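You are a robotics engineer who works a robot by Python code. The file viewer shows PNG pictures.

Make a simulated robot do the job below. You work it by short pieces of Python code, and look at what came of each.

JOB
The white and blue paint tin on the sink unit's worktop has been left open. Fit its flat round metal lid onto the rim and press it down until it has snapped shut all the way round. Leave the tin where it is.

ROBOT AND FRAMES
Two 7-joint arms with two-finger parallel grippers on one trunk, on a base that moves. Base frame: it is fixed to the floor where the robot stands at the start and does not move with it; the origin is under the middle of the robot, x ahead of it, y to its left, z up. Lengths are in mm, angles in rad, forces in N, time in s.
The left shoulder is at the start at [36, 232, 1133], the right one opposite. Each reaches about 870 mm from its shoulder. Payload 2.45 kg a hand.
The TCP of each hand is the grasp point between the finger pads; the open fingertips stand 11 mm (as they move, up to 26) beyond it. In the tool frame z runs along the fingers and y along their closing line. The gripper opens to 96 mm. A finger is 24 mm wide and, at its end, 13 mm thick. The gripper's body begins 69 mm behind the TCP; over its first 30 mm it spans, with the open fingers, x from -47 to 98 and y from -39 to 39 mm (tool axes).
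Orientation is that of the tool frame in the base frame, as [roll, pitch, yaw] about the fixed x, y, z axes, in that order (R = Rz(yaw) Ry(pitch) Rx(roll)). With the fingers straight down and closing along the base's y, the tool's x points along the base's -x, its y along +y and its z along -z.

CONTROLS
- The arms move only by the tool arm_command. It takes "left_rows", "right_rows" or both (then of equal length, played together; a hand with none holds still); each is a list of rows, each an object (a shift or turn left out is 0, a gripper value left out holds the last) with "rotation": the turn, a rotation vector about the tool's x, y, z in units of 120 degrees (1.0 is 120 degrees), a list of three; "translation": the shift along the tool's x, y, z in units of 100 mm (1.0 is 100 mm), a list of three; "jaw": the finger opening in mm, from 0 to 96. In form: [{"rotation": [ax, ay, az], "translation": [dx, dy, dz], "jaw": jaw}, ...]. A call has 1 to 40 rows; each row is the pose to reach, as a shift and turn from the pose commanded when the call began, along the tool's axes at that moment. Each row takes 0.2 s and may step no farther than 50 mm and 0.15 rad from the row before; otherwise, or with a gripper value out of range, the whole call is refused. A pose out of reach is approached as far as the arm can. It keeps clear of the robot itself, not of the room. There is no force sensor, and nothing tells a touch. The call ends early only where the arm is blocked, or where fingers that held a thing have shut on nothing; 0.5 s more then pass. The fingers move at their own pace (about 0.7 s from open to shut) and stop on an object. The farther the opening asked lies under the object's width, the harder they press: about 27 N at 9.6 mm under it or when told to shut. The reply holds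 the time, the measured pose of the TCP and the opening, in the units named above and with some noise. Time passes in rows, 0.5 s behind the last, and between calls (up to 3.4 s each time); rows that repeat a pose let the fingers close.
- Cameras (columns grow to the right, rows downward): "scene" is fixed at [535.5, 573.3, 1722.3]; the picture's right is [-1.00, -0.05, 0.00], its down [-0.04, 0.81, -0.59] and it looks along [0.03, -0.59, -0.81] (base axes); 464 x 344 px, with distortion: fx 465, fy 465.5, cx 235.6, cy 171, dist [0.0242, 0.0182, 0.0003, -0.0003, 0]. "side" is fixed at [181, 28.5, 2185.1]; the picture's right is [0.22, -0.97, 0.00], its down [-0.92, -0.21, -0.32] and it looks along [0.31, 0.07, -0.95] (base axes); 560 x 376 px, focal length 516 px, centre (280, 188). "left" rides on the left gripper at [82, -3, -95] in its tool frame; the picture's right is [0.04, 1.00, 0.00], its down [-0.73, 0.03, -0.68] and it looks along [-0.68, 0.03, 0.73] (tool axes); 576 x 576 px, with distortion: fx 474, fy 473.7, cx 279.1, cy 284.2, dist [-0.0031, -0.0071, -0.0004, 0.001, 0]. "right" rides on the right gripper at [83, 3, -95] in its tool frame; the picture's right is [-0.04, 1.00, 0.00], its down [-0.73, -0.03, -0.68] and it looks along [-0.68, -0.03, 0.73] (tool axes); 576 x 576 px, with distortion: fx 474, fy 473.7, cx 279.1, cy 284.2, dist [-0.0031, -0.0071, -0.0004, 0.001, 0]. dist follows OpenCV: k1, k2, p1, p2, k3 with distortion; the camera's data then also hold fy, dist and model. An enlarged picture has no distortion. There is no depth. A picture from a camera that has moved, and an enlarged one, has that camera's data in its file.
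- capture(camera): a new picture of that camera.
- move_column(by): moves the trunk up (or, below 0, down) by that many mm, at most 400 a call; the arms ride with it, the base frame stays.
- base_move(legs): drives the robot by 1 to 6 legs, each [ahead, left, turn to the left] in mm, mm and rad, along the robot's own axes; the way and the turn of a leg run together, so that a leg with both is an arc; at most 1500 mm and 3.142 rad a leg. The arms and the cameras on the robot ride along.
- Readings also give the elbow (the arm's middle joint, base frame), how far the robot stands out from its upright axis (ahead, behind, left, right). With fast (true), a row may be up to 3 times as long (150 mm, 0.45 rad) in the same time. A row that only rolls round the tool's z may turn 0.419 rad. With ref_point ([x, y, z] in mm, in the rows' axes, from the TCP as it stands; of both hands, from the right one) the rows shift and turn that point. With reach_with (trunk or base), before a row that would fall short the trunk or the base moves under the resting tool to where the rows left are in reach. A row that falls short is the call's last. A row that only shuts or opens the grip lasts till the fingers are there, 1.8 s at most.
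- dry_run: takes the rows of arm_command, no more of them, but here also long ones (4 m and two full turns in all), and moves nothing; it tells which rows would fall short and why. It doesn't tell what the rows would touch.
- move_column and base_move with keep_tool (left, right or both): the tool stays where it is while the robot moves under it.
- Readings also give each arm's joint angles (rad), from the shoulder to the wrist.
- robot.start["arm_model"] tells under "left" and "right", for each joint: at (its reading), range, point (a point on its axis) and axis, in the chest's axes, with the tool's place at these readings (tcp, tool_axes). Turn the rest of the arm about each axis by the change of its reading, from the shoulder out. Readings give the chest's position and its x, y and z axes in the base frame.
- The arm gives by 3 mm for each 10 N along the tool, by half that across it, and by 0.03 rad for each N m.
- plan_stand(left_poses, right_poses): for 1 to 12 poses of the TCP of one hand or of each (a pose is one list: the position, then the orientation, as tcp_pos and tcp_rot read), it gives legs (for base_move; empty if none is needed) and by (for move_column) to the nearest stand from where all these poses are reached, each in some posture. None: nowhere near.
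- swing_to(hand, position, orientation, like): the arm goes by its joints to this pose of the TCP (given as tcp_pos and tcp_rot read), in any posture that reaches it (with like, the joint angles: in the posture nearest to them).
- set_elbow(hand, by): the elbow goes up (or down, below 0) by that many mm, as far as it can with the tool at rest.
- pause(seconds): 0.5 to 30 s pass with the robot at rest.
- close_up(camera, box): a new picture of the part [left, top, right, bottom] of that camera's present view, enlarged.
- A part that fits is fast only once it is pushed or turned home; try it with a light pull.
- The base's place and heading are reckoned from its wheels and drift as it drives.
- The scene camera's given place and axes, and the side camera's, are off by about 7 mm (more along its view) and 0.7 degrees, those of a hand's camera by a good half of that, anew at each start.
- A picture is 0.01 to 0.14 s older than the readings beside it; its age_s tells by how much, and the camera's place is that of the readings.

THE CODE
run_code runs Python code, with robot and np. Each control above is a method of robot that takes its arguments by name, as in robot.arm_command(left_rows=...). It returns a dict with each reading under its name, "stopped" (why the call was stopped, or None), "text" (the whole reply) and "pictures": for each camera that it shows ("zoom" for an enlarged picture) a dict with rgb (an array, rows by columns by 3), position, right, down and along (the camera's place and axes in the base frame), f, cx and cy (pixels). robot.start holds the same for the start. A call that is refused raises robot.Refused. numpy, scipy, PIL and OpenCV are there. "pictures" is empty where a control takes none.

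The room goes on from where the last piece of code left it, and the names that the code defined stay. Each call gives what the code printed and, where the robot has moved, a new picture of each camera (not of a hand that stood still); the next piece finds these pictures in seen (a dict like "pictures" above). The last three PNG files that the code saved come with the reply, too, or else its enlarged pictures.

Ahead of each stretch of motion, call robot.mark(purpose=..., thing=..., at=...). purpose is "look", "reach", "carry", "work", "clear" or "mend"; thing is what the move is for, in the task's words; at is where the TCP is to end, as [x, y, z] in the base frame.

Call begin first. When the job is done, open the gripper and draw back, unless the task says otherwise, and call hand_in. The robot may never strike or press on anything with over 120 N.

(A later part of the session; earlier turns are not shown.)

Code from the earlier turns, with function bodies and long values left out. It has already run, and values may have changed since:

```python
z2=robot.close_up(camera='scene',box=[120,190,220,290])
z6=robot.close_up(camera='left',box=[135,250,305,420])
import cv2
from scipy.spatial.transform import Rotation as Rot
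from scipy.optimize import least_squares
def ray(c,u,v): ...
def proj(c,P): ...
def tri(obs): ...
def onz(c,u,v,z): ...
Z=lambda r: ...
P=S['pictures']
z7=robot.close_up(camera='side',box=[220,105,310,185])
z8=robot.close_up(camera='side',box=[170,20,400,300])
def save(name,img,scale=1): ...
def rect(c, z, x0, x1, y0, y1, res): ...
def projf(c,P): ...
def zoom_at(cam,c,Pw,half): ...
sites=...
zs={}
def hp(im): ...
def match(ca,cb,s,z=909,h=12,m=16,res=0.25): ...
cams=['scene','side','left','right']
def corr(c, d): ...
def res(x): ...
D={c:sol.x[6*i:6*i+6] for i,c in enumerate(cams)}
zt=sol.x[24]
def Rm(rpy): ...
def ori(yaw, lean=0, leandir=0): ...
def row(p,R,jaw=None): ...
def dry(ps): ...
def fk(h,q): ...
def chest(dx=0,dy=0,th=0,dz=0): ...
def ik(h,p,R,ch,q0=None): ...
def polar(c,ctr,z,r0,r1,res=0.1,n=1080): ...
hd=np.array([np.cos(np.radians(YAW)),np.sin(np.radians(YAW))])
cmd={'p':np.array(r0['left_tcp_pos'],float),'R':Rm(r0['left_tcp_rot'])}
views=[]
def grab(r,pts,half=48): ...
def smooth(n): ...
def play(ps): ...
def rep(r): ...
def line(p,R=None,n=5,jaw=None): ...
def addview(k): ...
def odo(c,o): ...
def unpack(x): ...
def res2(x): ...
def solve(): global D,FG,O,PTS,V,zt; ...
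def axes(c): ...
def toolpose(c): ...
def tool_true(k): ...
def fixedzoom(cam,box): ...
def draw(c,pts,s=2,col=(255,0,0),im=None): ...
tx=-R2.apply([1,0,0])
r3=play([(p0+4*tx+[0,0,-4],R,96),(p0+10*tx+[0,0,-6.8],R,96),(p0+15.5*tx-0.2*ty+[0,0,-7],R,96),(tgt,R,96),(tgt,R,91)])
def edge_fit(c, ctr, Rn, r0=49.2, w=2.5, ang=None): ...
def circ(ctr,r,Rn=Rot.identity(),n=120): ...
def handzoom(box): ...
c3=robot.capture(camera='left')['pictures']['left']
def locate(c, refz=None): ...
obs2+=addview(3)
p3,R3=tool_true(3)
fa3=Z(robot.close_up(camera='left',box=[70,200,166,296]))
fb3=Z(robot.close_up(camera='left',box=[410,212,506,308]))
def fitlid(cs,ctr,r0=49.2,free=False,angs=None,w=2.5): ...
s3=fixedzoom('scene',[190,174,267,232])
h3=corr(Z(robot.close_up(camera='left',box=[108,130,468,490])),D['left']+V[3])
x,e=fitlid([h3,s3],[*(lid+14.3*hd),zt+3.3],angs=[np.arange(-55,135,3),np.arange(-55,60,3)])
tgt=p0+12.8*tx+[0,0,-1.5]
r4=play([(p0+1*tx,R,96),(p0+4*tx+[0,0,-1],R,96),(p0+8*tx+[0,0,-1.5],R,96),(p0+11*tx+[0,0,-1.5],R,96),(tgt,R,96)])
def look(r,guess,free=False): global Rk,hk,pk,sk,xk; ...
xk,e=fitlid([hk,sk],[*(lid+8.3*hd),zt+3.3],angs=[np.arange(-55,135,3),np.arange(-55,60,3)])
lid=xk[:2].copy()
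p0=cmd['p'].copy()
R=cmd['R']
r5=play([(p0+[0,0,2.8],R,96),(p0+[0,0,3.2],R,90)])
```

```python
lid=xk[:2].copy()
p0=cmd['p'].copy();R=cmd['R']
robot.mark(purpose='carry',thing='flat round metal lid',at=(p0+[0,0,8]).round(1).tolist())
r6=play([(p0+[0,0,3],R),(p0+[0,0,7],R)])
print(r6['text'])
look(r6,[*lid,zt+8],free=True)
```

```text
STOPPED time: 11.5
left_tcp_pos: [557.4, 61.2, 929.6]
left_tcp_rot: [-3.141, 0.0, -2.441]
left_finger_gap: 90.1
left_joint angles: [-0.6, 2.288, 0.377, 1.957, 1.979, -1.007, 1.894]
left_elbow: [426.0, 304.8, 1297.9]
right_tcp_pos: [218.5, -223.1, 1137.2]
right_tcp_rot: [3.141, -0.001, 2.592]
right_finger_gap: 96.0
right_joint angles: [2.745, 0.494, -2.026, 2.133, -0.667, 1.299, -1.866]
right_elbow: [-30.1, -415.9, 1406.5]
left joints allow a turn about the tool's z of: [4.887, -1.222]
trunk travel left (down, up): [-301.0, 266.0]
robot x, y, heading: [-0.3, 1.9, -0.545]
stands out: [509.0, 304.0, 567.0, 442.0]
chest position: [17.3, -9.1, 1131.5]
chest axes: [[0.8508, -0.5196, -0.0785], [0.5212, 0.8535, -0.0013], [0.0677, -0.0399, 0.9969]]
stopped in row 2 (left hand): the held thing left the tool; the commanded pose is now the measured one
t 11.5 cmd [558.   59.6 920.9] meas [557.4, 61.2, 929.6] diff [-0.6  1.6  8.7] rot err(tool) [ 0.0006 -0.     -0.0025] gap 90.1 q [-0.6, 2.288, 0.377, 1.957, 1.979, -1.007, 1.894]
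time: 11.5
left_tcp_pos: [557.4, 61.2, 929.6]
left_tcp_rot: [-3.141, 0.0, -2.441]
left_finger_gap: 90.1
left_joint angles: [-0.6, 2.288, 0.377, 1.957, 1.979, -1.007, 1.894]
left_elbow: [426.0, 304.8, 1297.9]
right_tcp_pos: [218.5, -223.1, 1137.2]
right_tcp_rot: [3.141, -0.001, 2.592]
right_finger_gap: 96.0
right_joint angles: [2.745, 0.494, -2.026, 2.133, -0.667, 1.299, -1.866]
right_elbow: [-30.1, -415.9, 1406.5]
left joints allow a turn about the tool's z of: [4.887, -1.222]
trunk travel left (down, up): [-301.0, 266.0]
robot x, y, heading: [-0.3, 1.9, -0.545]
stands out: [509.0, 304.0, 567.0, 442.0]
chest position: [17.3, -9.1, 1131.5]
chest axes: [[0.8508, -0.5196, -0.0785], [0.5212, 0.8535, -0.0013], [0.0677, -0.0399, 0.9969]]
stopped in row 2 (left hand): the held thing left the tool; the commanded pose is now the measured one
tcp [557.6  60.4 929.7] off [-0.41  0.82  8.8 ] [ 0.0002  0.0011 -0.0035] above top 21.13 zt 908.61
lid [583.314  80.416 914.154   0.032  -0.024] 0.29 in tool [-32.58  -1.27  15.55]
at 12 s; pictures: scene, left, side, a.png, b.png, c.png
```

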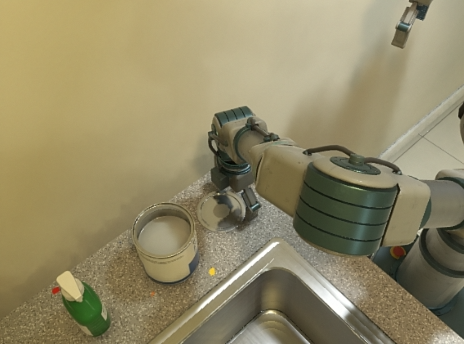

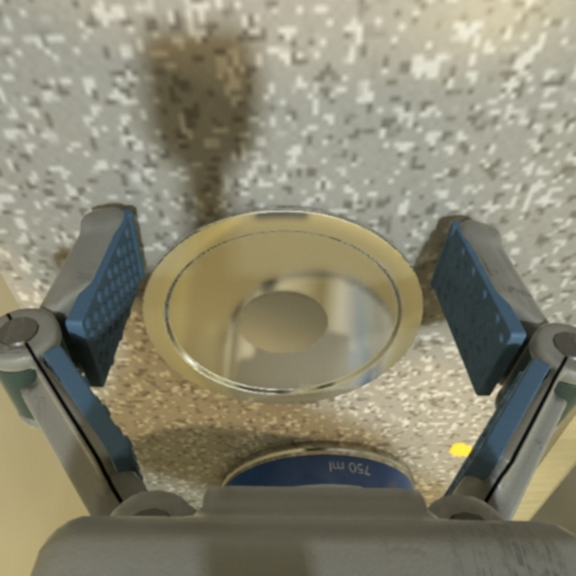

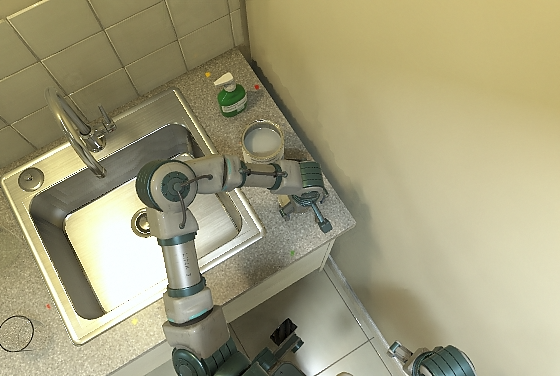

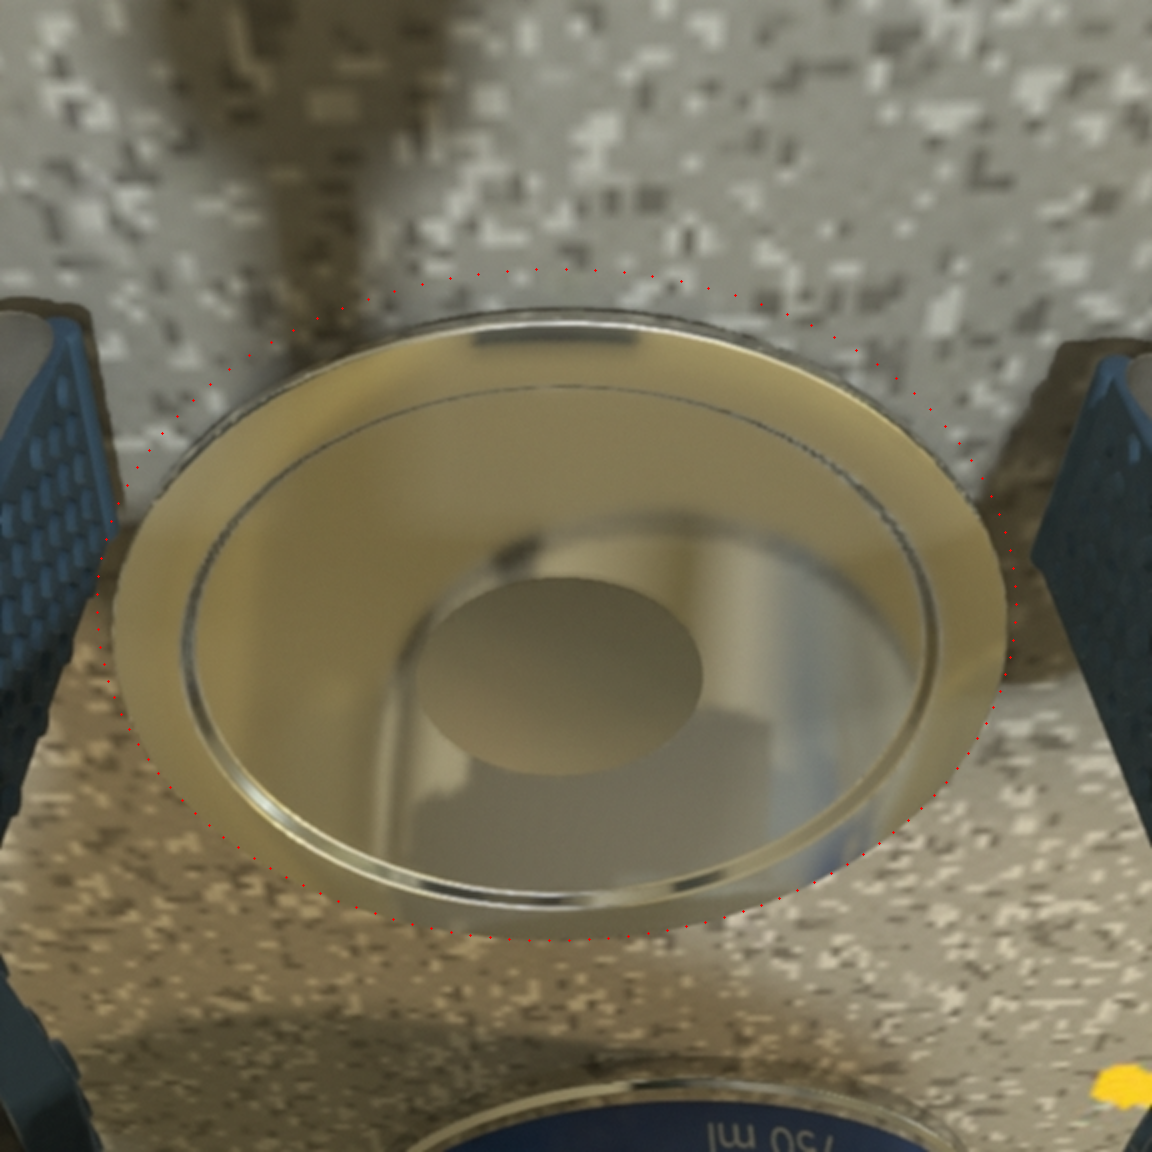

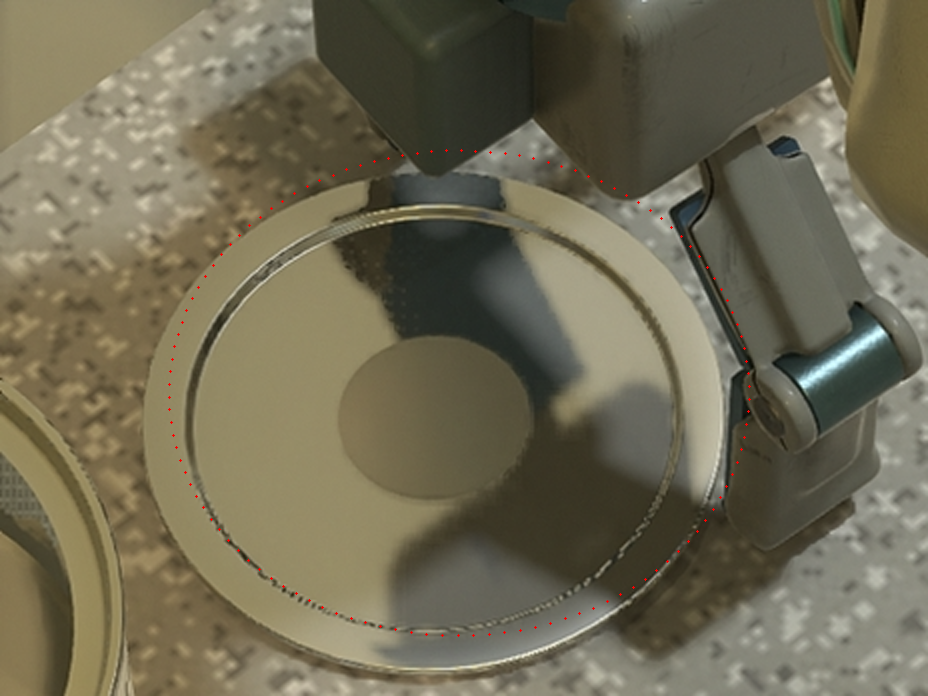

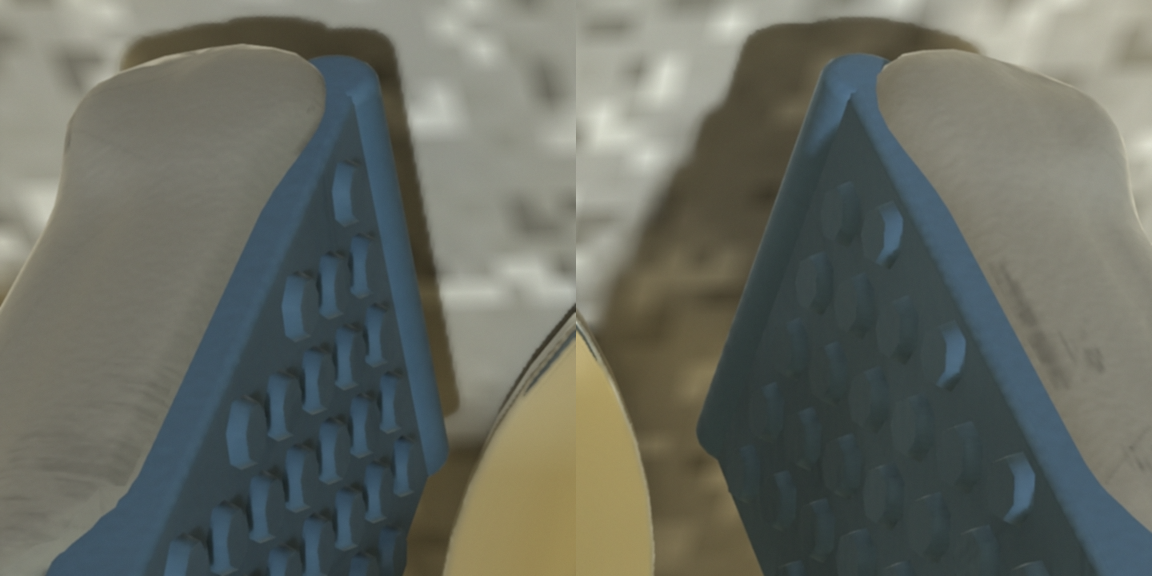

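```python
cmd={'p':pk.copy(),'R':Rk}
xk,e=fitlid([hk,sk],[*(lid+3*hd),zt+3.4],angs=[np.arange(-55,135,3),np.arange(-55,60,3)]);print(xk,e,Rk.inv().apply(xk[:3]-pk))
lid=xk[:2].copy()
PC={c:odo(corr(P[c],D[c]),O) for c in cams}
A=onz(PC['right'],289,305,zt)[:2];B=onz(PC['right'],575,98,zt)[:2];C=onz(PC['right'],488,441,zt)[:2]
sv=(B-A)/np.linalg.norm(B-A);nv=np.array([sv[1],-sv[0]]);print(A,nv,(C-A)/np.linalg.norm(C-A),np.degrees(np.arctan2(nv[1],nv[0])))
ns=lambda p:np.array([(np.array(p)[:2]-A)@nv,(np.array(p)[:2]-A)@sv])
W=lambda n,s,z:np.array([*(A+n*nv+s*sv),z])
print('lid',ns(lid),'tin',ns([676.5,192.5]),'origin',ns([0,0]))
for z in (60,80,100,120):
    print(z,[ns(onz(PC[c],u,v,z)).round() for c,u,v in (('right',208,0),('right',297,83),('scene',314,210),('scene',368,162))])
def rectn(c,z,n0,n1,s0,s1,res,grid=10):
    N,Ss=np.meshgrid(np.arange(n1,n0,-res),np.arange(s1,s0,-res),indexing='ij')
    Pw=np.concatenate([A+N.reshape(-1,1)*nv+Ss.reshape(-1,1)*sv,np.full((N.size,1),z)],1)
    uv=projf(c,Pw).reshape(*N.shape,2).astype(np.float32)
    im=cv2.remap(c['rgb'],uv[...,0],uv[...,1],cv2.INTER_CUBIC).copy()
    for n in range(int(np.ceil(n0/grid))*grid,int(n1),grid):
        y=int(round((n1-n)/res));cv2.putText(im,str(n),(0,y+4),0,0.35,(255,0,0))
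        for s in range(int(np.ceil(s0/grid))*grid,int(s1),grid):
            xx=int(round((s1-s)/res));cv2.circle(im,(xx,y),1,(255,0,0),-1);cv2.putText(im,str(s),(xx-8,10),0,0.35,(255,0,0))
    return im
ea=odo(corr(zs[(505,30),'scene'],D['scene']),O);eb=odo(corr(zs[(505,30),'side'],D['side']),O);ec=odo(corr(zs[(505,30),'right'],D['right']),O)
save('a.png',np.vstack([rectn(c,zt,-25,45,30,200,0.2) for c in (ea,eb,ec)]))
save('b.png',rectn(odo(corr(Z(z8),D['side']),O),zt,-50,520,-100,350,0.6,50))
T=[odo(corr(Z(z),D[c]+(V[-1] if c=='left' else 0)),O) for z,c in ((z2,'scene'),(z7,'side'),(z6,'left'))]
Xt,e=tri([(T[0],210.5,139),(T[2],284,422),(T[1],268,160.5)]);print(Xt,e)
save('c.png',np.vstack([polar(c,Xt[:2],Xt[2]+3.3,40,62) for c in T]))
```

```text
[587.59214604  84.82666296 912.01165038  -0.00000766   0.00003669] 0.15084553138089518 [-38.69840307  -0.66381636  17.68365457]
[551.23281408 -78.52076657] [0.7125159  0.70165596] [0.71636885 0.69772177] 44.56001349986451
lid [140.52030001  90.87589911] tin [279.41819867 105.21213824] origin [-337.66758197  442.72308522]
60 [array([-177.,  -57.]), array([ 88., -49.]), array([-474.,  -58.]), array([-841.,  -65.])]
80 [array([-178.,  -52.]), array([ 83., -44.]), array([-463.,  -51.]), array([-826.,  -58.])]
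100 [array([-179.,  -47.]), array([ 77., -40.]), array([-452.,  -45.]), array([-810.,  -52.])]
120 [array([-180.,  -42.]), array([ 72., -35.]), array([-441.,  -38.]), array([-795.,  -45.])]
[ 676.6  193.9 1020.9] [0.8, 0.7, 1.3]
at 12 s; pictures: a.png, b.png, c.png
```

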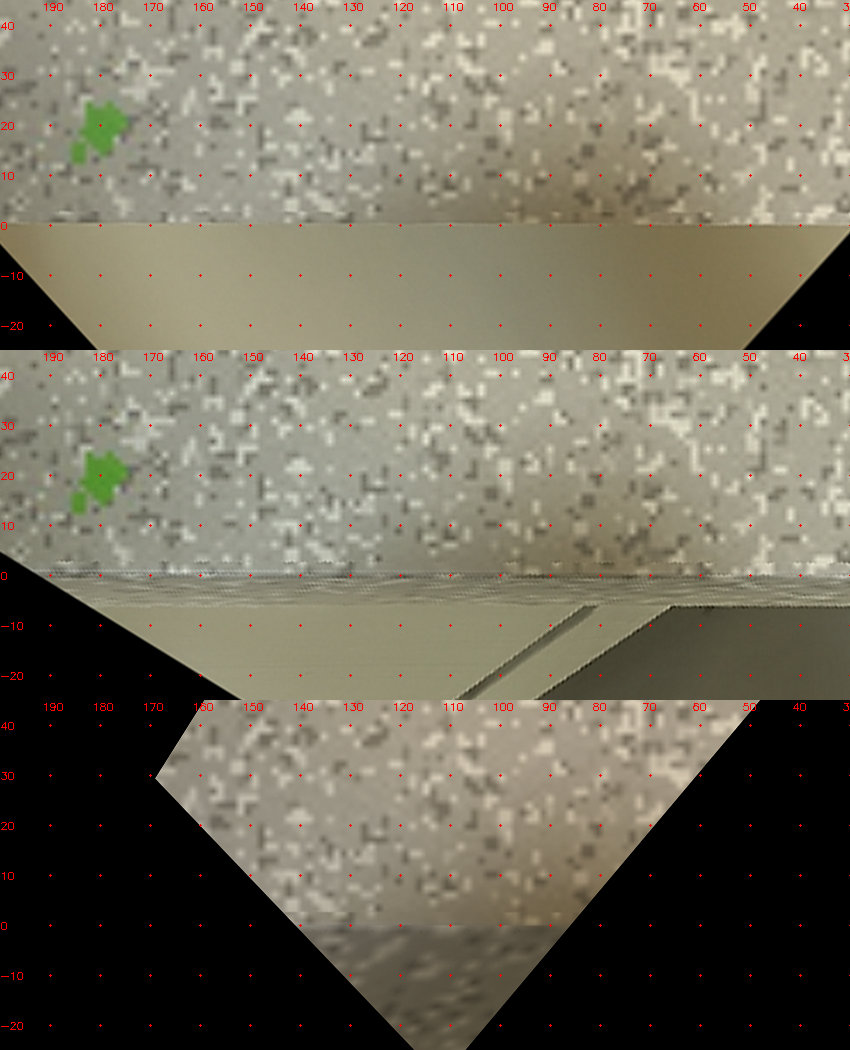

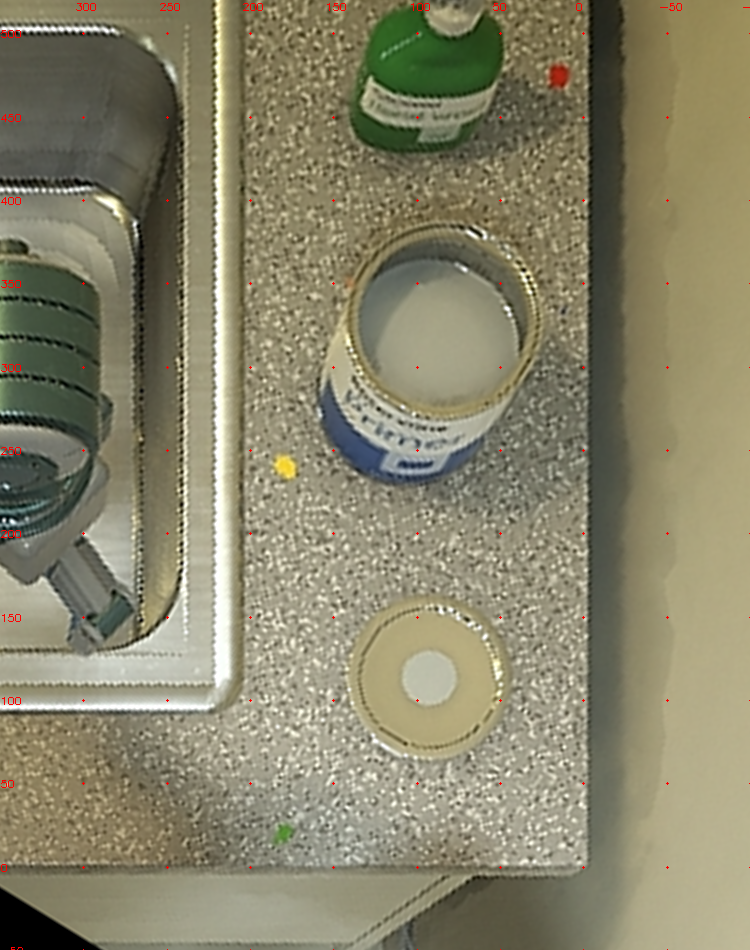

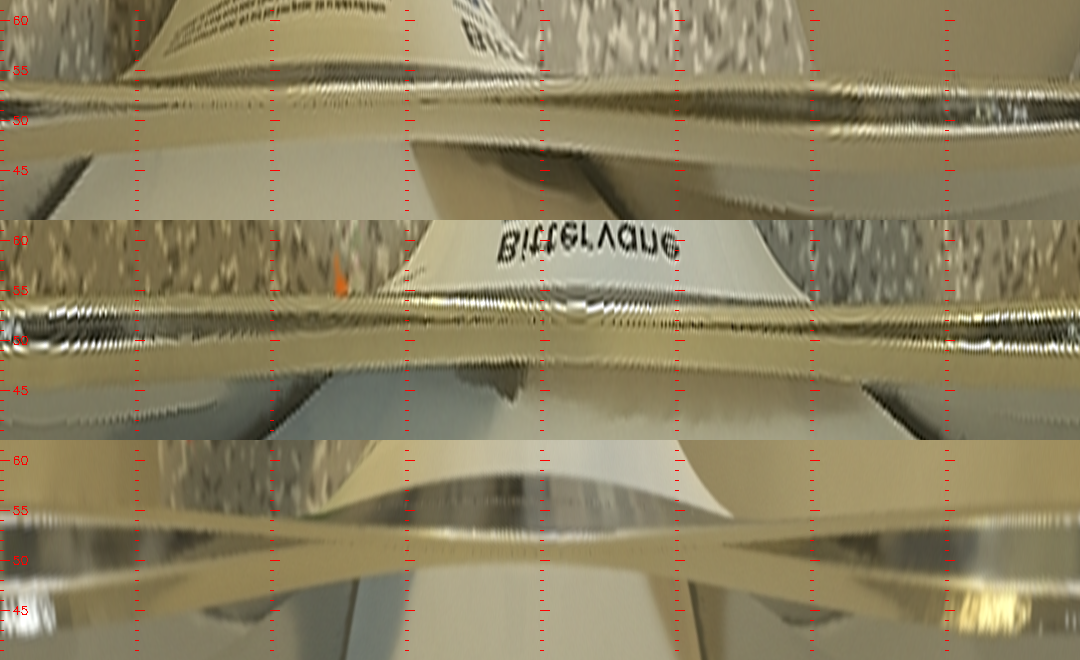

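```python
HEAD=np.degrees(np.arctan2(nv[1],nv[0]))
def hor(pitch,side=1,head=HEAD):
    # fingers along 'head', nose down by pitch; side=+1: camera on the left
    a=np.radians(head);b=np.radians(pitch)
    z=np.array([np.cos(a)*np.cos(b),np.sin(a)*np.cos(b),-np.sin(b)]);x=side*np.array([-np.sin(a),np.cos(a),0])
    return Rot.from_matrix(np.stack([x,np.cross(z,x),z],1))
for st in [(*(20*nv+0*sv),44.5,0),(*(20*nv+0*sv),44.5,150),(*(20*nv+20*sv),35,150)]:
  for side in (1,-1):
    print(np.round(st),side)
    q=np.array([-0.3,0.3,0,1.9,0,0,0.])
    for p,R in [(W(-90,120,911),hor(0,side)),(W(-49,120,911),hor(0,side)),(W(50,115,1070),hor(0,side)),(W(215,106,1045),hor(10,side)),(W(215,106,1050),hor(50,side)),(W(230,106,1055),hor(90,side)),(W(280,106,1050),hor(90,side)),(W(325,106,1060),hor(90,side))]:
        q,e,mg,j,el=ik('right',np.array(p),R,chest(*st),q)
        print('  ',ns(p).round(),q.round(2),round(e,1),round(mg,2),j,ns(el).round(),el[2].round())
print(ns(onz(PC['side'],101,173,1130)),ns(onz(PC['side'],57,92,1230)))
```

```text
[14. 14. 44.  0.] 1
   [-90. 120.] [-1.07 -0.09  0.48  2.51 -0.69  0.43  2.64] 17.0 0.0 4 [-582.  230.] 964.0
   [-49. 120.] [-0.96  0.07  0.4   2.51 -0.71  0.22  2.65] 16.3 0.0 4 [-562.  177.] 934.0
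   [ 50. 115.] [-0.72  0.86  0.63  2.51 -0.1  -0.21  2.68] 72.4 0.0 4 [-415.  -60.] 966.0
   [215. 106.] [ 0.26  0.95 -0.09  2.34  0.25 -0.99  2.37] 0.0 0.18 4 [-215.  -67.] 939.0
   [215. 106.] [ 1.01  1.05 -0.53  2.08  1.01 -1.62  2.27] 0.0 0.39 6 [-117.  -79.] 1043.0
   [230. 106.] [ 2.09  0.86 -1.88  1.43  1.85 -1.65  2.11] 0.0 0.36 6 [-56. -30.] 1230.0
   [280. 106.] [ 2.06  0.71 -1.95  1.16  1.9  -1.61  1.97] 0.0 0.4 6 [-22.   9.] 1235.0
   [325. 106.] [ 2.05  0.52 -2.06  0.81  2.02 -1.61  1.79] 0.0 0.39 6 [11. 65.] 1240.0
[14. 14. 44.  0.] -1
   [-90. 120.] [-1.01 -0.19  0.53  2.51 -0.88  0.52 -0.32] 16.9 0.0 4 [-570.  262.] 950.0
   [-49. 120.] [-0.88 -0.11  0.48  2.51 -1.14  0.39 -0.09] 16.2 0.0 4 [-547.  233.] 913.0
   [ 50. 115.] [ 0.09 -0.05  0.83  2.51 -1.95  1.18  0.93] 72.2 0.0 4 [-256.  205.] 788.0
   [215. 106.] [ 0.34  0.21  0.27  2.34 -2.78  1.24  1.53] 0.1 0.08 5 [-165.  130.] 817.0
   [215. 106.] [ 1.    1.03 -0.51  2.08 -2.14  1.63  2.26] 0.0 0.38 6 [-116.  -77.] 1039.0
   [230. 106.] [ 2.09  0.86 -1.88  1.43 -1.29  1.65  2.11] 0.0 0.36 6 [-56. -30.] 1229.0
   [280. 106.] [ 2.06  0.71 -1.95  1.16 -1.24  1.61  1.97] 0.0 0.4 6 [-22.   9.] 1235.0
   [325. 106.] [ 2.05  0.52 -2.06  0.81 -1.13  1.61  1.79] 0.0 0.39 6 [11. 64.] 1240.0
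[ 14.  14.  44. 150.] 1
   [-90. 120.] [-0.93 -0.02  0.3   2.1  -0.35  0.53  2.12] 0.0 0.22 1 [-556.  208.] 1073.0
   [-49. 120.] [-0.82 -0.02  0.3   2.1  -0.49  0.44  2.25] 0.0 0.33 1 [-531.  208.] 1044.0
   [ 50. 115.] [-0.66  0.41  0.25  2.51 -0.27 -0.29  2.29] 0.1 0.0 4 [-469.   69.] 1029.0
   [215. 106.] [-0.03  0.62 -0.04  2.14 -0.   -0.63  2.2 ] 0.0 0.37 4 [-282.   12.] 1000.0
   [215. 106.] [ 0.43  0.76 -0.19  2.09  0.62 -1.52  2.04] 0.0 0.43 4 [-166.  -22.] 1055.0
   [230. 106.] [ 1.45  0.91 -1.34  1.51  1.45 -1.64  2.15] 0.0 0.37 6 [-51. -42.] 1243.0
   [280. 106.] [ 1.5   0.77 -1.4   1.24  1.45 -1.61  2.03] 0.0 0.4 6 [-17.  -7.] 1248.0
   [325. 106.] [ 1.55  0.62 -1.42  0.94  1.45 -1.61  1.89] 0.0 0.4 6 [15. 36.] 1259.0
[ 14.  14.  44. 150.] -1
   [-90. 120.] [-0.92 -0.06  0.33  2.1  -0.45  0.55 -0.93] 0.0 0.24 1 [-553.  222.] 1070.0
   [-49. 120.] [-0.82 -0.02  0.3   2.1  -0.5   0.44 -0.89] 0.0 0.33 1 [-531.  209.] 1043.0
   [ 50. 115.] [-0.66  0.41  0.25  2.51 -0.27 -0.29 -0.84] 0.1 0.0 4 [-469.   68.] 1030.0
   [215. 106.] [-0.03  0.63 -0.04  2.14 -0.01 -0.63 -0.94] 0.0 0.37 4 [-282.   11.] 1001.0
   [215. 106.] [ 0.43  0.76 -0.19  2.09  0.62 -1.51 -1.09] 0.0 0.43 4 [-166.  -23.] 1056.0
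   [230. 106.] [ 1.45  0.91 -1.34  1.51  1.45 -1.64 -0.99] 0.0 0.37 6 [-51. -42.] 1243.0
   [280. 106.] [ 1.5   0.77 -1.4   1.24  1.45 -1.61 -1.11] 0.0 0.4 6 [-17.  -8.] 1248.0
   [325. 106.] [ 1.55  0.62 -1.42  0.94  1.45 -1.61 -1.26] 0.0 0.4 6 [15. 36.] 1259.0
[  0.  28.  35. 150.] 1
   [-90. 120.] [-0.78  0.87 -0.3   2.08  1.14  0.77  0.91] 0.0 0.37 1 [-514.    0.] 1110.0
   [-49. 120.] [-0.66  0.83 -0.3   2.07  1.2   0.66  0.86] 0.0 0.45 4 [-498.    8.] 1084.0
   [ 50. 115.] [-0.31  1.2  -0.34  2.42  2.16  0.76  0.25] 0.1 0.09 4 [-397.  -79.] 1146.0
   [215. 106.] [ 1.23  1.11 -1.7   2.01  2.63  0.81  0.34] 0.1 0.23 5 [-208.  -88.] 1205.0
   [215. 106.] [ 2.05  0.93 -2.57  1.86  2.86  0.28  0.74] 78.1 0.0 3 [-157.  -69.] 1343.0
   [230. 106.] [ 1.95  0.58 -2.18  1.29  1.95 -1.24  1.97] 0.0 0.39 3 [-60.  14.] 1354.0
   [280. 106.] [ 1.85  0.43 -2.14  0.96  2.01 -1.3   1.82] 0.0 0.43 3 [-26.  56.] 1330.0
   [325. 106.] [ 1.73  0.21 -2.09  0.44  2.06 -1.44  1.59] 0.0 0.41 4 [  9. 128.] 1294.0
[  0.  28.  35. 150.] -1
   [-90. 120.] [-0.78  0.02  0.31  2.08 -0.74  0.53 -0.64] 0.0 0.37 1 [-559.  252.] 1034.0
   [-49. 120.] [-0.68  0.08  0.25  2.07 -0.78  0.42 -0.6 ] 0.0 0.45 4 [-536.  231.] 1013.0
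   [ 50. 115.] [-0.32 -0.02  0.34  2.42 -2.23  0.63  0.89] 0.1 0.09 4 [-424.  241.] 953.0
   [215. 106.] [ 0.19 -0.04  0.23  2.01 -2.62  0.83  1.06] 0.1 0.24 5 [-250.  225.] 944.0
   [215. 106.] [ 0.67  0.69 -0.45  1.93 -2.49  1.44  2.  ] 0.0 0.37 5 [-182.   -7.] 1071.0
   [230. 106.] [ 1.5   0.66 -1.39  1.29 -1.71  1.63  2.02] 0.0 0.37 6 [-68.  -4.] 1246.0
   [280. 106.] [ 1.53  0.49 -1.4   0.96 -1.72  1.61  1.87] 0.0 0.4 6 [-32.  43.] 1250.0
   [325. 106.] [ 1.59  0.23 -1.41  0.45 -1.73  1.59  1.61] 0.0 0.41 4 [  7. 123.] 1267.0
[354.49744483 471.51247279] [517.75880197 460.16400734]
at 12 s; pictures: none, as the robot has not moved
```

```python
tin=Xt[:2].copy()
def dirv(h): return np.array([np.cos(np.radians(h)),np.sin(np.radians(h)),0])
def loc(p): return Rot.from_euler('z',0.545).apply(p).round()
LE=W(16,105,910)
for dz in (180,240):
  for q0 in ([-0.5,0.3,0,1.7,-1,0.8,0.],[-0.5,0.3,0,1.7,1,-0.8,0.]):
    ch=chest(-2,2,-31.3,dz);q=np.array(q0);print(dz)
    T3=np.array([*tin,1040])
    for p,R in [(LE-110*dirv(-5),hor(0,-1,-5)),(LE-65*dirv(-5),hor(0,-1,-5)),(LE-65*dirv(-5)+[0,0,60],hor(0,-1,-5)),(np.array([500,70,1040]),hor(3,-1,8)),(T3-65*dirv(20),hor(10,-1,20)),(T3-65*dirv(20),hor(35,-1,20)),(T3-60*dirv(20),hor(60,-1,20)),(T3-45*dirv(20)+[0,0,15],hor(90,-1,20)),(T3+45*dirv(20)+[0,0,15],hor(90,-1,20))]:
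        q,e,mg,j,el=ik('left',np.array(p),R,ch,q)
        print('  ',p.round(),q.round(2),round(e,1),round(mg,2),j,ns(el).round(),loc(el))
```

```text
180
   [379.  17. 910.] [-0.58 -0.02 -0.33  1.92  1.09  0.81  0.37] 0.0 0.38 2 [-163.  643.] [-151.  218. 1021.]
   [424.  13. 910.] [-0.48 -0.   -0.28  1.9   1.2   0.75  0.3 ] 0.0 0.4 2 [-150.  616.] [-121.  224. 1004.]
   [424.  13. 970.] [-0.52 -0.   -0.3   2.11  1.37  0.71  0.05] 0.0 0.4 2 [-154.  627.] [-134.  224. 1010.]
   [ 500   70 1040] [-0.34 -0.   -0.15  2.28  1.85  0.87 -0.45] 0.0 0.23 4 [-135.  574.] [-77. 228. 985.]
   [ 616.  172. 1040.] [-0.09  0.17  0.13  2.14  2.28  1.04 -0.62] 0.0 0.37 4 [-49. 507.] [  9. 295. 973.]
   [ 616.  172. 1040.] [ 0.18 -0.05  0.37  2.22  2.66  1.39 -1.23] 0.1 0.21 5 [-95. 405.] [ 96. 226. 973.]
   [ 620.  173. 1040.] [ 0.6  -0.2   0.69  2.08  2.56  1.77 -1.66] 0.0 0.2 2 [-105.  270.] [ 225.  183. 1029.]
   [ 634.  179. 1055.] [ 1.43 -0.26  1.45  1.68  1.77  1.65 -2.07] 0.0 0.14 2 [-78. 131.] [ 366.  175. 1242.]
   [ 719.  209. 1055.] [ 1.47 -0.    1.47  1.24  1.76  1.61 -1.91] 0.0 0.4 6 [  9. 146.] [ 372.  263. 1256.]
180
   [379.  17. 910.] [-0.57 -0.01 -0.33  1.92  1.1   0.81  0.37] 0.0 0.39 2 [-162.  643.] [-151.  220. 1021.]
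   [424.  13. 910.] [-0.48 -0.   -0.28  1.9   1.2   0.75  0.3 ] 0.0 0.4 2 [-150.  616.] [-121.  225. 1004.]
   [424.  13. 970.] [-0.52 -0.   -0.3   2.11  1.37  0.71  0.05] 0.0 0.4 2 [-154.  627.] [-134.  224. 1010.]
   [ 500   70 1040] [-0.34 -0.   -0.15  2.28  1.85  0.87 -0.45] 0.0 0.23 4 [-135.  574.] [-77. 228. 985.]
   [ 616.  172. 1040.] [-0.09  0.17  0.13  2.14  2.28  1.04 -0.62] 0.0 0.37 4 [-49. 507.] [  9. 295. 973.]
   [ 616.  172. 1040.] [ 0.18 -0.05  0.37  2.22  2.66  1.39 -1.23] 0.1 0.21 5 [-95. 405.] [ 96. 226. 973.]
   [ 620.  173. 1040.] [ 0.6  -0.2   0.69  2.08  2.56  1.77 -1.66] 0.0 0.2 2 [-105.  270.] [ 225.  183. 1029.]
   [ 634.  179. 1055.] [ 1.43 -0.26  1.45  1.68  1.77  1.65 -2.07] 0.0 0.14 2 [-78. 131.] [ 366.  175. 1242.]
   [ 719.  209. 1055.] [ 1.47 -0.    1.47  1.24  1.76  1.61 -1.91] 0.0 0.4 6 [  9. 146.] [ 372.  263. 1256.]
240
   [379.  17. 910.] [-0.5  -0.02 -0.31  1.69  0.99  0.88  0.56] 0.0 0.38 2 [-158.  621.] [-128.  218. 1068.]
   [424.  13. 910.] [-0.41 -0.   -0.27  1.66  1.06  0.82  0.53] 0.0 0.4 2 [-144.  595.] [-100.  225. 1054.]
   [424.  13. 970.] [-0.48 -0.   -0.28  1.9   1.2   0.75  0.3 ] 0.0 0.4 2 [-150.  616.] [-122.  224. 1064.]
   [ 500   70 1040] [-0.36 -0.   -0.14  2.11  1.68  0.82 -0.19] 0.0 0.4 2 [-137.  581.] [ -84.  228. 1048.]
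   [ 616.  172. 1040.] [-0.13  0.16  0.11  1.99  2.15  0.94 -0.42] 0.0 0.52 4 [-56. 519.] [  -5.  291. 1034.]
   [ 616.  172. 1040.] [ 0.07 -0.03  0.35  2.11  2.65  1.23 -1.09] 0.1 0.21 5 [-98. 442.] [  60.  232. 1028.]
   [ 620.  173. 1040.] [ 0.46 -0.19  0.66  2.01  2.67  1.64 -1.54] 0.0 0.2 5 [-110.  311.] [ 183.  188. 1065.]
   [ 634.  179. 1055.] [ 1.24 -0.24  1.39  1.63  1.96  1.67 -2.01] 0.0 0.16 2 [-77. 149.] [ 349.  180. 1242.]
   [ 719.  209. 1055.] [ 1.3   0.02  1.39  1.19  1.96  1.61 -1.85] 0.0 0.4 6 [ 12. 162.] [ 358.  270. 1261.]
240
   [379.  17. 910.] [-0.5  -0.01 -0.32  1.69  1.    0.89  0.56] 0.0 0.39 2 [-155.  621.] [-128.  221. 1067.]
   [424.  13. 910.] [-0.41 -0.   -0.27  1.66  1.06  0.82  0.52] 0.0 0.4 2 [-144.  595.] [-100.  225. 1054.]
   [424.  13. 970.] [-0.48 -0.   -0.28  1.9   1.2   0.75  0.3 ] 0.0 0.4 2 [-150.  616.] [-122.  224. 1064.]
   [ 500   70 1040] [-0.36 -0.   -0.14  2.11  1.68  0.82 -0.19] 0.0 0.4 2 [-137.  581.] [ -84.  228. 1048.]
   [ 616.  172. 1040.] [-0.13  0.16  0.11  1.99  2.15  0.94 -0.42] 0.0 0.52 4 [-56. 519.] [  -5.  291. 1034.]
   [ 616.  172. 1040.] [ 0.07 -0.03  0.35  2.11  2.65  1.23 -1.09] 0.1 0.21 5 [-98. 442.] [  60.  232. 1028.]
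   [ 620.  173. 1040.] [ 0.46 -0.19  0.66  2.01  2.67  1.64 -1.54] 0.0 0.2 5 [-110.  311.] [ 183.  188. 1065.]
   [ 634.  179. 1055.] [ 1.24 -0.24  1.39  1.63  1.96  1.67 -2.01] 0.0 0.16 2 [-77. 149.] [ 349.  180. 1242.]
   [ 719.  209. 1055.] [ 1.3   0.02  1.39  1.19  1.96  1.61 -1.85] 0.0 0.4 6 [ 12. 162.] [ 358.  270. 1261.]
at 12 s; pictures: none, as the robot has not moved
```

```python
def ik_sw(p,R,ch,psi,q0):
    # psi: elbow swivel, 0 = down, 90 = out to the left
    cp,cR=ch
    def f(q):
        a,B,pts=fk('left',q);sh,el,wr=[cR@pts[i]+cp for i in (1,3,5)]
        u=(wr-sh)/np.linalg.norm(wr-sh);l=np.cross([0,0,1],u);l/=np.linalg.norm(l);d=np.cross(l,u)
        ang=np.arctan2((el-sh)@l,(el-sh)@d)
        return np.concatenate([cR@a+cp-p,200*(Rot.from_matrix(cR@B)*R.inv()).as_rotvec(),[200*(ang-np.radians(psi))]])
    s=least_squares(f,q0);q=s.x
    return q,np.linalg.norm(s.fun),cR@fk('left',q)[2][3]+cp
T3=np.array([*tin,1040])
for dz in (150,240):
  ch=chest(-2,2,-31.3,dz)
  for name,p,R,q0,psis in [('pinch-5',LE-65*dirv(-5),hor(0,-1,-5),[-.4,0,-.27,1.66,-2.1,-.8,3.6],(0,15,30,45,60)),('tin-5',T3-65*dirv(-5),hor(10,-1,-5),[-.1,.2,.1,2,-1,-.9,2.7],(0,20,40,60,80)),('tin20',T3-65*dirv(20),hor(10,-1,20),[-.1,.2,.1,2,-1,-.9,2.7],(0,20,40,60,80)),('tin20/45',T3-65*dirv(20),hor(45,-1,20),[.1,.2,.1,2,0,-1.3,2],(0,30,60,90)),('press',T3,ori(30),[.5,.2,.1,1.6,0,-1.9,1],(0,30,60,90))]:
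    q=np.array(q0,float)
    for psi in psis:
        q,e,el=ik_sw(p,R,ch,psi,q);print(dz,name,psi,q.round(2),round(e,1),ns(el).round(),loc(el))
```

```text
150 pinch-5 0 [-0.37  0.29 -0.53  2.01 -1.62 -1.06  3.25] 0.0 [-53. 605.] [-87. 316. 970.]
150 pinch-5 15 [-0.24  0.46 -0.74  2.01 -1.5  -1.29  3.25] 0.0 [  8. 574.] [-43. 367. 973.]
150 pinch-5 30 [-0.05  0.6  -0.98  2.01 -1.37 -1.51  3.28] 0.0 [ 59. 530.] [ 13. 406. 984.]
150 pinch-5 45 [ 0.19  0.69 -1.28  2.01 -1.24 -1.73  3.34] 0.0 [ 97. 476.] [  74.  429. 1001.]
150 pinch-5 60 [ 0.46  0.72 -1.61  2.01 -1.08 -1.94  3.44] 0.0 [119. 415.] [ 139.  436. 1023.]
150 tin-5 0 [-0.05 -0.1   0.67  2.28  0.32 -0.75  1.29] 0.0 [-123.  482.] [ 14. 218. 938.]
150 tin-5 20 [-0.22  0.15  0.51  2.28  0.07 -0.68  1.78] 0.0 [-56. 554.] [-39. 300. 951.]
150 tin-5 40 [-0.36  0.43  0.38  2.28 -0.2  -0.7   2.29] 0.0 [ 20. 605.] [-69. 386. 990.]
150 tin-5 60 [-0.47  0.72  0.27  2.28 -0.41 -0.8   2.75] 0.0 [ 96. 627.] [ -73.  466. 1050.]
150 tin-5 80 [-0.58  1.02  0.18  2.28 -0.53 -0.95  3.13] 0.0 [162. 620.] [ -49.  528. 1123.]
150 tin20 0 [-0.01 -0.02  0.26  2.21 -0.8  -0.94  2.25] 0.0 [-103.  468.] [ 33. 233. 937.]
150 tin20 20 [-0.06  0.27  0.09  2.21 -0.79 -1.17  2.5 ] 0.0 [-15. 506.] [ 18. 328. 951.]
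150 tin20 40 [-0.06  0.57 -0.09  2.21 -0.73 -1.4   2.74] 0.0 [ 72. 522.] [ 24. 417. 990.]
150 tin20 60 [ 0.02  0.87 -0.32  2.21 -0.61 -1.6   3.  ] 0.0 [148. 514.] [  50.  489. 1051.]
150 tin20 80 [ 0.3   1.13 -0.74  2.21 -0.44 -1.76  3.28] 0.0 [203. 484.] [  93.  535. 1125.]
150 tin20/45 0 [ 0.31  0.09  0.35  2.22 -0.37 -1.75  1.9 ] 0.0 [-38. 374.] [140. 274. 956.]
150 tin20/45 30 [ 0.2   0.53  0.12  2.22 -0.06 -1.85  2.38] 0.0 [ 83. 446.] [100. 409. 993.]
150 tin20/45 60 [ 0.21  0.98 -0.16  2.22  0.28 -1.8   2.88] 0.0 [184. 482.] [  90.  515. 1092.]
150 tin20/45 90 [ 0.88  1.37 -1.06  2.23  0.54 -1.61  3.33] 0.0 [237. 472.] [ 112.  564. 1227.]
150 press 0 [ 0.79  0.4   0.42  1.48  0.   -2.28  0.5 ] 0.0 [ 91. 285.] [ 259.  377. 1063.]
150 press 30 [ 0.69  0.72  0.07  1.48  0.65 -2.16  0.94] 0.0 [161. 356.] [ 206.  462. 1090.]
150 press 60 [ 0.78  1.06 -0.4   1.48  1.14 -1.88  1.19] 0.0 [215. 406.] [ 171.  526. 1163.]
150 press 90 [ 1.48  1.27 -1.45  1.48  1.52 -1.52  1.28] 0.0 [238. 421.] [ 162.  553. 1263.]
240 pinch-5 0 [-0.3   0.25 -0.55  1.66 -1.76 -1.09  3.54] 0.0 [-62. 581.] [ -66.  301. 1049.]
240 pinch-5 15 [-0.18  0.39 -0.77  1.66 -1.59 -1.29  3.52] 0.0 [-10. 554.] [ -27.  345. 1051.]
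240 pinch-5 30 [-0.02  0.51 -1.03  1.66 -1.42 -1.49  3.54] 0.0 [ 33. 516.] [  20.  377. 1059.]
240 pinch-5 45 [ 0.18  0.58 -1.32  1.66 -1.25 -1.69  3.58] 0.0 [ 65. 469.] [  74.  397. 1071.]
240 pinch-5 60 [ 0.4   0.6  -1.63  1.66 -1.06 -1.87  3.66] 0.0 [ 83. 416.] [ 129.  401. 1086.]
240 tin-5 0 [-0.12 -0.15  0.67  2.05  0.5  -0.47  1.08] 0.0 [-146.  499.] [  -8.  200. 1031.]
240 tin-5 20 [-0.27  0.09  0.46  2.05 -0.01 -0.39  1.81] 0.0 [-82. 565.] [ -56.  278. 1042.]
240 tin-5 40 [-0.38  0.36  0.29  2.05 -0.51 -0.47  2.54] 0.0 [ -6. 608.] [ -79.  362. 1072.]
240 tin-5 60 [-0.44  0.64  0.12  2.05 -0.75 -0.66  3.01] 0.0 [ 72. 624.] [ -75.  441. 1119.]
240 tin-5 80 [-0.45  0.93 -0.07  2.05 -0.81 -0.88  3.33] 0.0 [143. 610.] [ -44.  507. 1177.]
240 tin20 0 [-0.09 -0.04  0.26  1.99 -1.02 -0.76  2.56] 0.0 [-117.  492.] [   6.  226. 1028.]
240 tin20 20 [-0.13  0.23  0.06  1.99 -0.98 -1.01  2.77] 0.0 [-34. 526.] [  -6.  315. 1039.]
240 tin20 40 [-0.12  0.52 -0.16  1.99 -0.89 -1.25  2.97] 0.0 [ 50. 536.] [   5.  398. 1070.]
240 tin20 60 [-0.02  0.79 -0.43  1.99 -0.75 -1.48  3.18] 0.0 [124. 520.] [  38.  467. 1118.]
240 tin20 80 [ 0.25  1.01 -0.85  1.99 -0.58 -1.66  3.42] 0.0 [181. 482.] [  89.  512. 1177.]
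240 tin20/45 0 [ 0.14  0.03  0.36  2.1  -0.37 -1.47  2.  ] 0.0 [-71. 422.] [  86.  253. 1031.]
240 tin20/45 30 [ 0.04  0.45  0.1   2.1  -0.15 -1.59  2.46] 0.0 [ 50. 485.] [  54.  386. 1063.]
240 tin20/45 60 [ 0.08  0.89 -0.22  2.1   0.1  -1.6   2.92] 0.0 [158. 502.] [  64.  495. 1150.]
240 tin20/45 90 [ 0.59  1.26 -0.97  2.1   0.33 -1.5   3.38] 0.0 [225. 469.] [ 113.  552. 1268.]
240 press 0 [ 0.66  0.34  0.47  1.41  0.   -2.08  0.5 ] 0.0 [ 68. 306.] [ 232.  360. 1120.]
240 press 30 [ 0.55  0.65  0.1   1.41  0.56 -1.98  0.88] 0.0 [138. 372.] [ 186.  443. 1144.]
240 press 60 [ 0.61  0.97 -0.35  1.41  1.02 -1.73  1.13] 0.0 [197. 411.] [ 162.  511. 1212.]
240 press 90 [ 1.11  1.21 -1.21  1.41  1.41 -1.4   1.25] 0.0 [231. 415.] [ 166.  544. 1305.]
at 12 s; pictures: none, as the robot has not moved
```

```python
LEND=W(16.5,105,0)[:2]
hd=(lid-LEND)/np.linalg.norm(lid-LEND);YAW=np.degrees(np.arctan2(hd[1],hd[0]));print(YAW,np.linalg.norm(lid-LEND))
Rp=ori(YAW,15,YAW)
ps=[([*(lid+a*hd),zt+z],ori(YAW,l,YAW),96) for a,z,l in [(-32,26,2),(-15,30,6),(7,31,10.5),(26,30,14),(36,25,15),(37,19,15),(36,16,15)]]
print(dry(ps+[([*(LEND+28*hd),zt+16],Rp),([*(LEND+36*hd),zt+50],Rp)]))
robot.mark(purpose='reach',thing='flat round metal lid',at=np.round(ps[-1][0],1).tolist())
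r7=play(ps)
grab(r7,sites,80);k=len(views)-1;o=addview(k);print(len(o));obs2.extend(o);solve()
pk,Rk=tool_true(k);print('tcp',pk.round(1),'off',(pk-cmd['p']).round(2),(cmd['R'].inv()*Rk).as_rotvec().round(4),'above top',round(pk[2]-zt,2))
save('a.png',np.hstack([Z(robot.close_up(camera='left',box=b))['rgb'] for b in ([70,170,166,266],[410,182,506,278])]))
```

```text
38.0628536430619 124.82197338505284
every row is in reach
t 13.3 cmd [615.9 107.  924.6] meas [617.0, 108.6, 924.3] diff [ 1.1  1.6 -0.3] rot err(tool) [-0.0046  0.0038  0.0036] gap 96.1 q [-0.614, 2.299, 0.321, 1.906, 1.709, -1.044, 1.936]
1
zt 908.6574951082904 0.6573369232696377 cost 31.756015631038164 220 odo [-0.4395  0.0618  0.0062] finger [12.62 47.84 11.07] [-0.3  0.5 -0.5  0.3 -0.2 -0.4  0.  -0.3]
left [-5.3622 -2.1087 -5.6966  0.0066  0.0093 -0.0012] [0.2301 0.3222 0.6485 0.0011 0.0014 0.0013]
[[ 0.3057  0.4033  0.2591 -0.0017  0.0008  0.0005]
 [ 0.2176  0.5214 -0.4652 -0.0001  0.      0.0011]
 [ 0.3243 -0.2455 -0.1263  0.0003  0.0006 -0.0006]
 [-0.4172 -0.1842  0.19    0.0004 -0.0007  0.0002]
 [-0.4881 -0.4458  0.3178  0.0008 -0.001  -0.0002]
 [ 0.1508 -0.4146 -0.3675  0.0005  0.0003  0.0001]
 [ 0.2553  0.9479 -0.1273 -0.0015  0.0004 -0.0004]
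 [ 0.2031 -0.0278  0.0413  0.      0.0003  0.    ]
 [ 0.0729 -0.2821  0.2602  0.0012  0.0008 -0.0001]]
tcp [617.3 107.2 923.9] off [ 1.39  0.18 -0.75] [-0.0014  0.0036  0.0031] above top 15.2
at 13 s; pictures: scene, left, side, a.png
```

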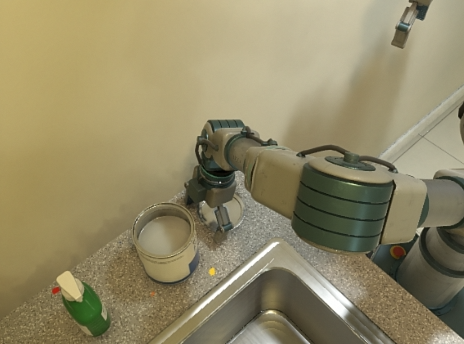

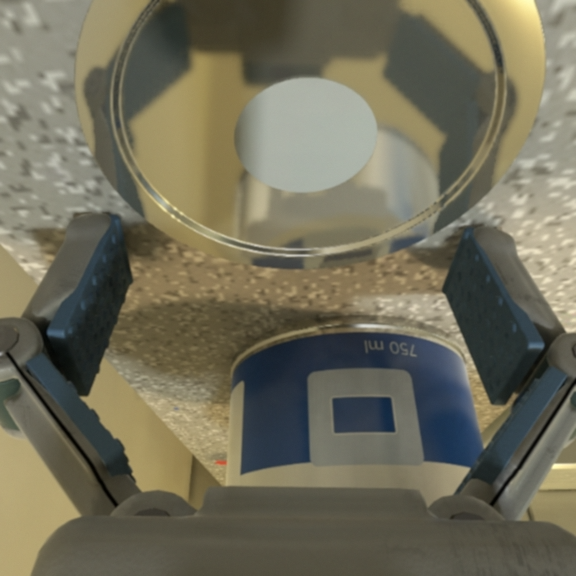

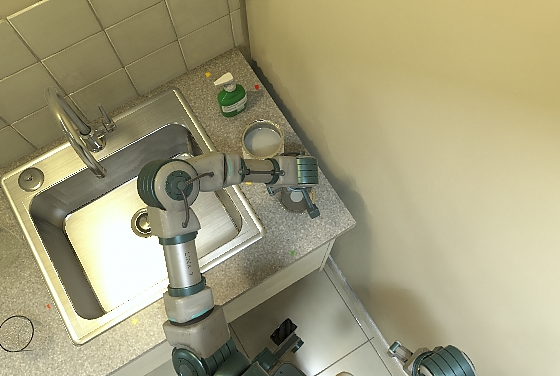

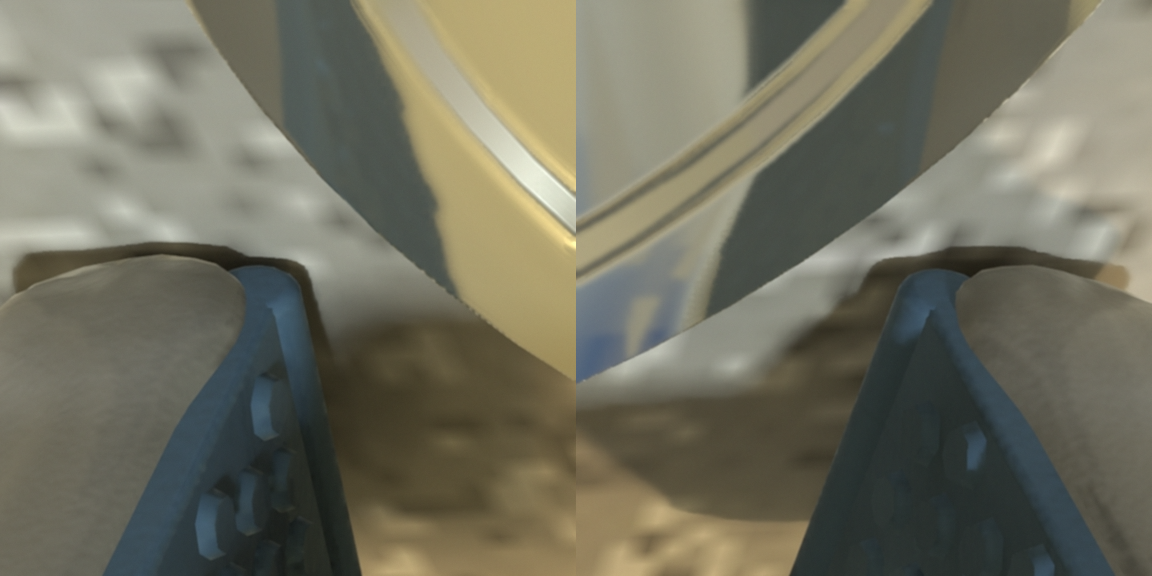

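```python
tgt=np.array([*(LEND+29*hd),cmd['p'][2]])
robot.mark(purpose='work',thing='flat round metal lid',at=tgt.round(1).tolist())
p0=cmd['p'].copy();t=np.arange(1,13)/12;s=0.25*t+0.75*(3*t*t-2*t**3)
r8=play([(p0+(tgt-p0)*si,cmd['R']) for si in s])
c8=robot.capture(camera='left')['pictures']['left'];pk,Rk=toolpose(c8);print(pk,ns(pk))
PC={c:odo(corr(P[c],D[c]),O) for c in cams}
def fz(cam,Pw,half): return odo(corr(zoom_at(cam,PC[cam],Pw,half),D[cam]),O)
sk=fz('scene',[*LEND,zt],32);dk=fz('side',[*LEND,zt],32);hk=corr(c8,D['left'])
save('a.png',draw(sk,circ([*LEND,zt+3.4],49.2)));save('b.png',draw(dk,circ([*LEND,zt+3.4],49.2)))
xk,e=fitlid([hk],[*LEND,zt+3.4],angs=[np.r_[-70:-40:3,-20:100:3,120:150:3]],w=4);print(xk,e,ns(xk))
save('c.png',draw(hk,circ(xk[:3],49.2)))
```

```text
t 15.9 cmd [512.1  25.7 924.6] meas [513.0, 25.1, 922.9] diff [ 0.9 -0.6 -1.7] rot err(tool) [-0.0036  0.0018  0.0036] gap 96.1 q [-0.742, 2.372, 0.613, 2.157, 1.628, -1.176, 2.361]
[513.97512806  25.13015944 924.2494847 ] [46.18059641 99.9950106 ]
[491.99245412   7.86486138 912.64917411  -0.00000851  -0.00000528] 0.0733842091839989 [ 18.40329233 103.1174854 ]
at 16 s; pictures: scene, left, side, a.png, b.png, c.png
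```

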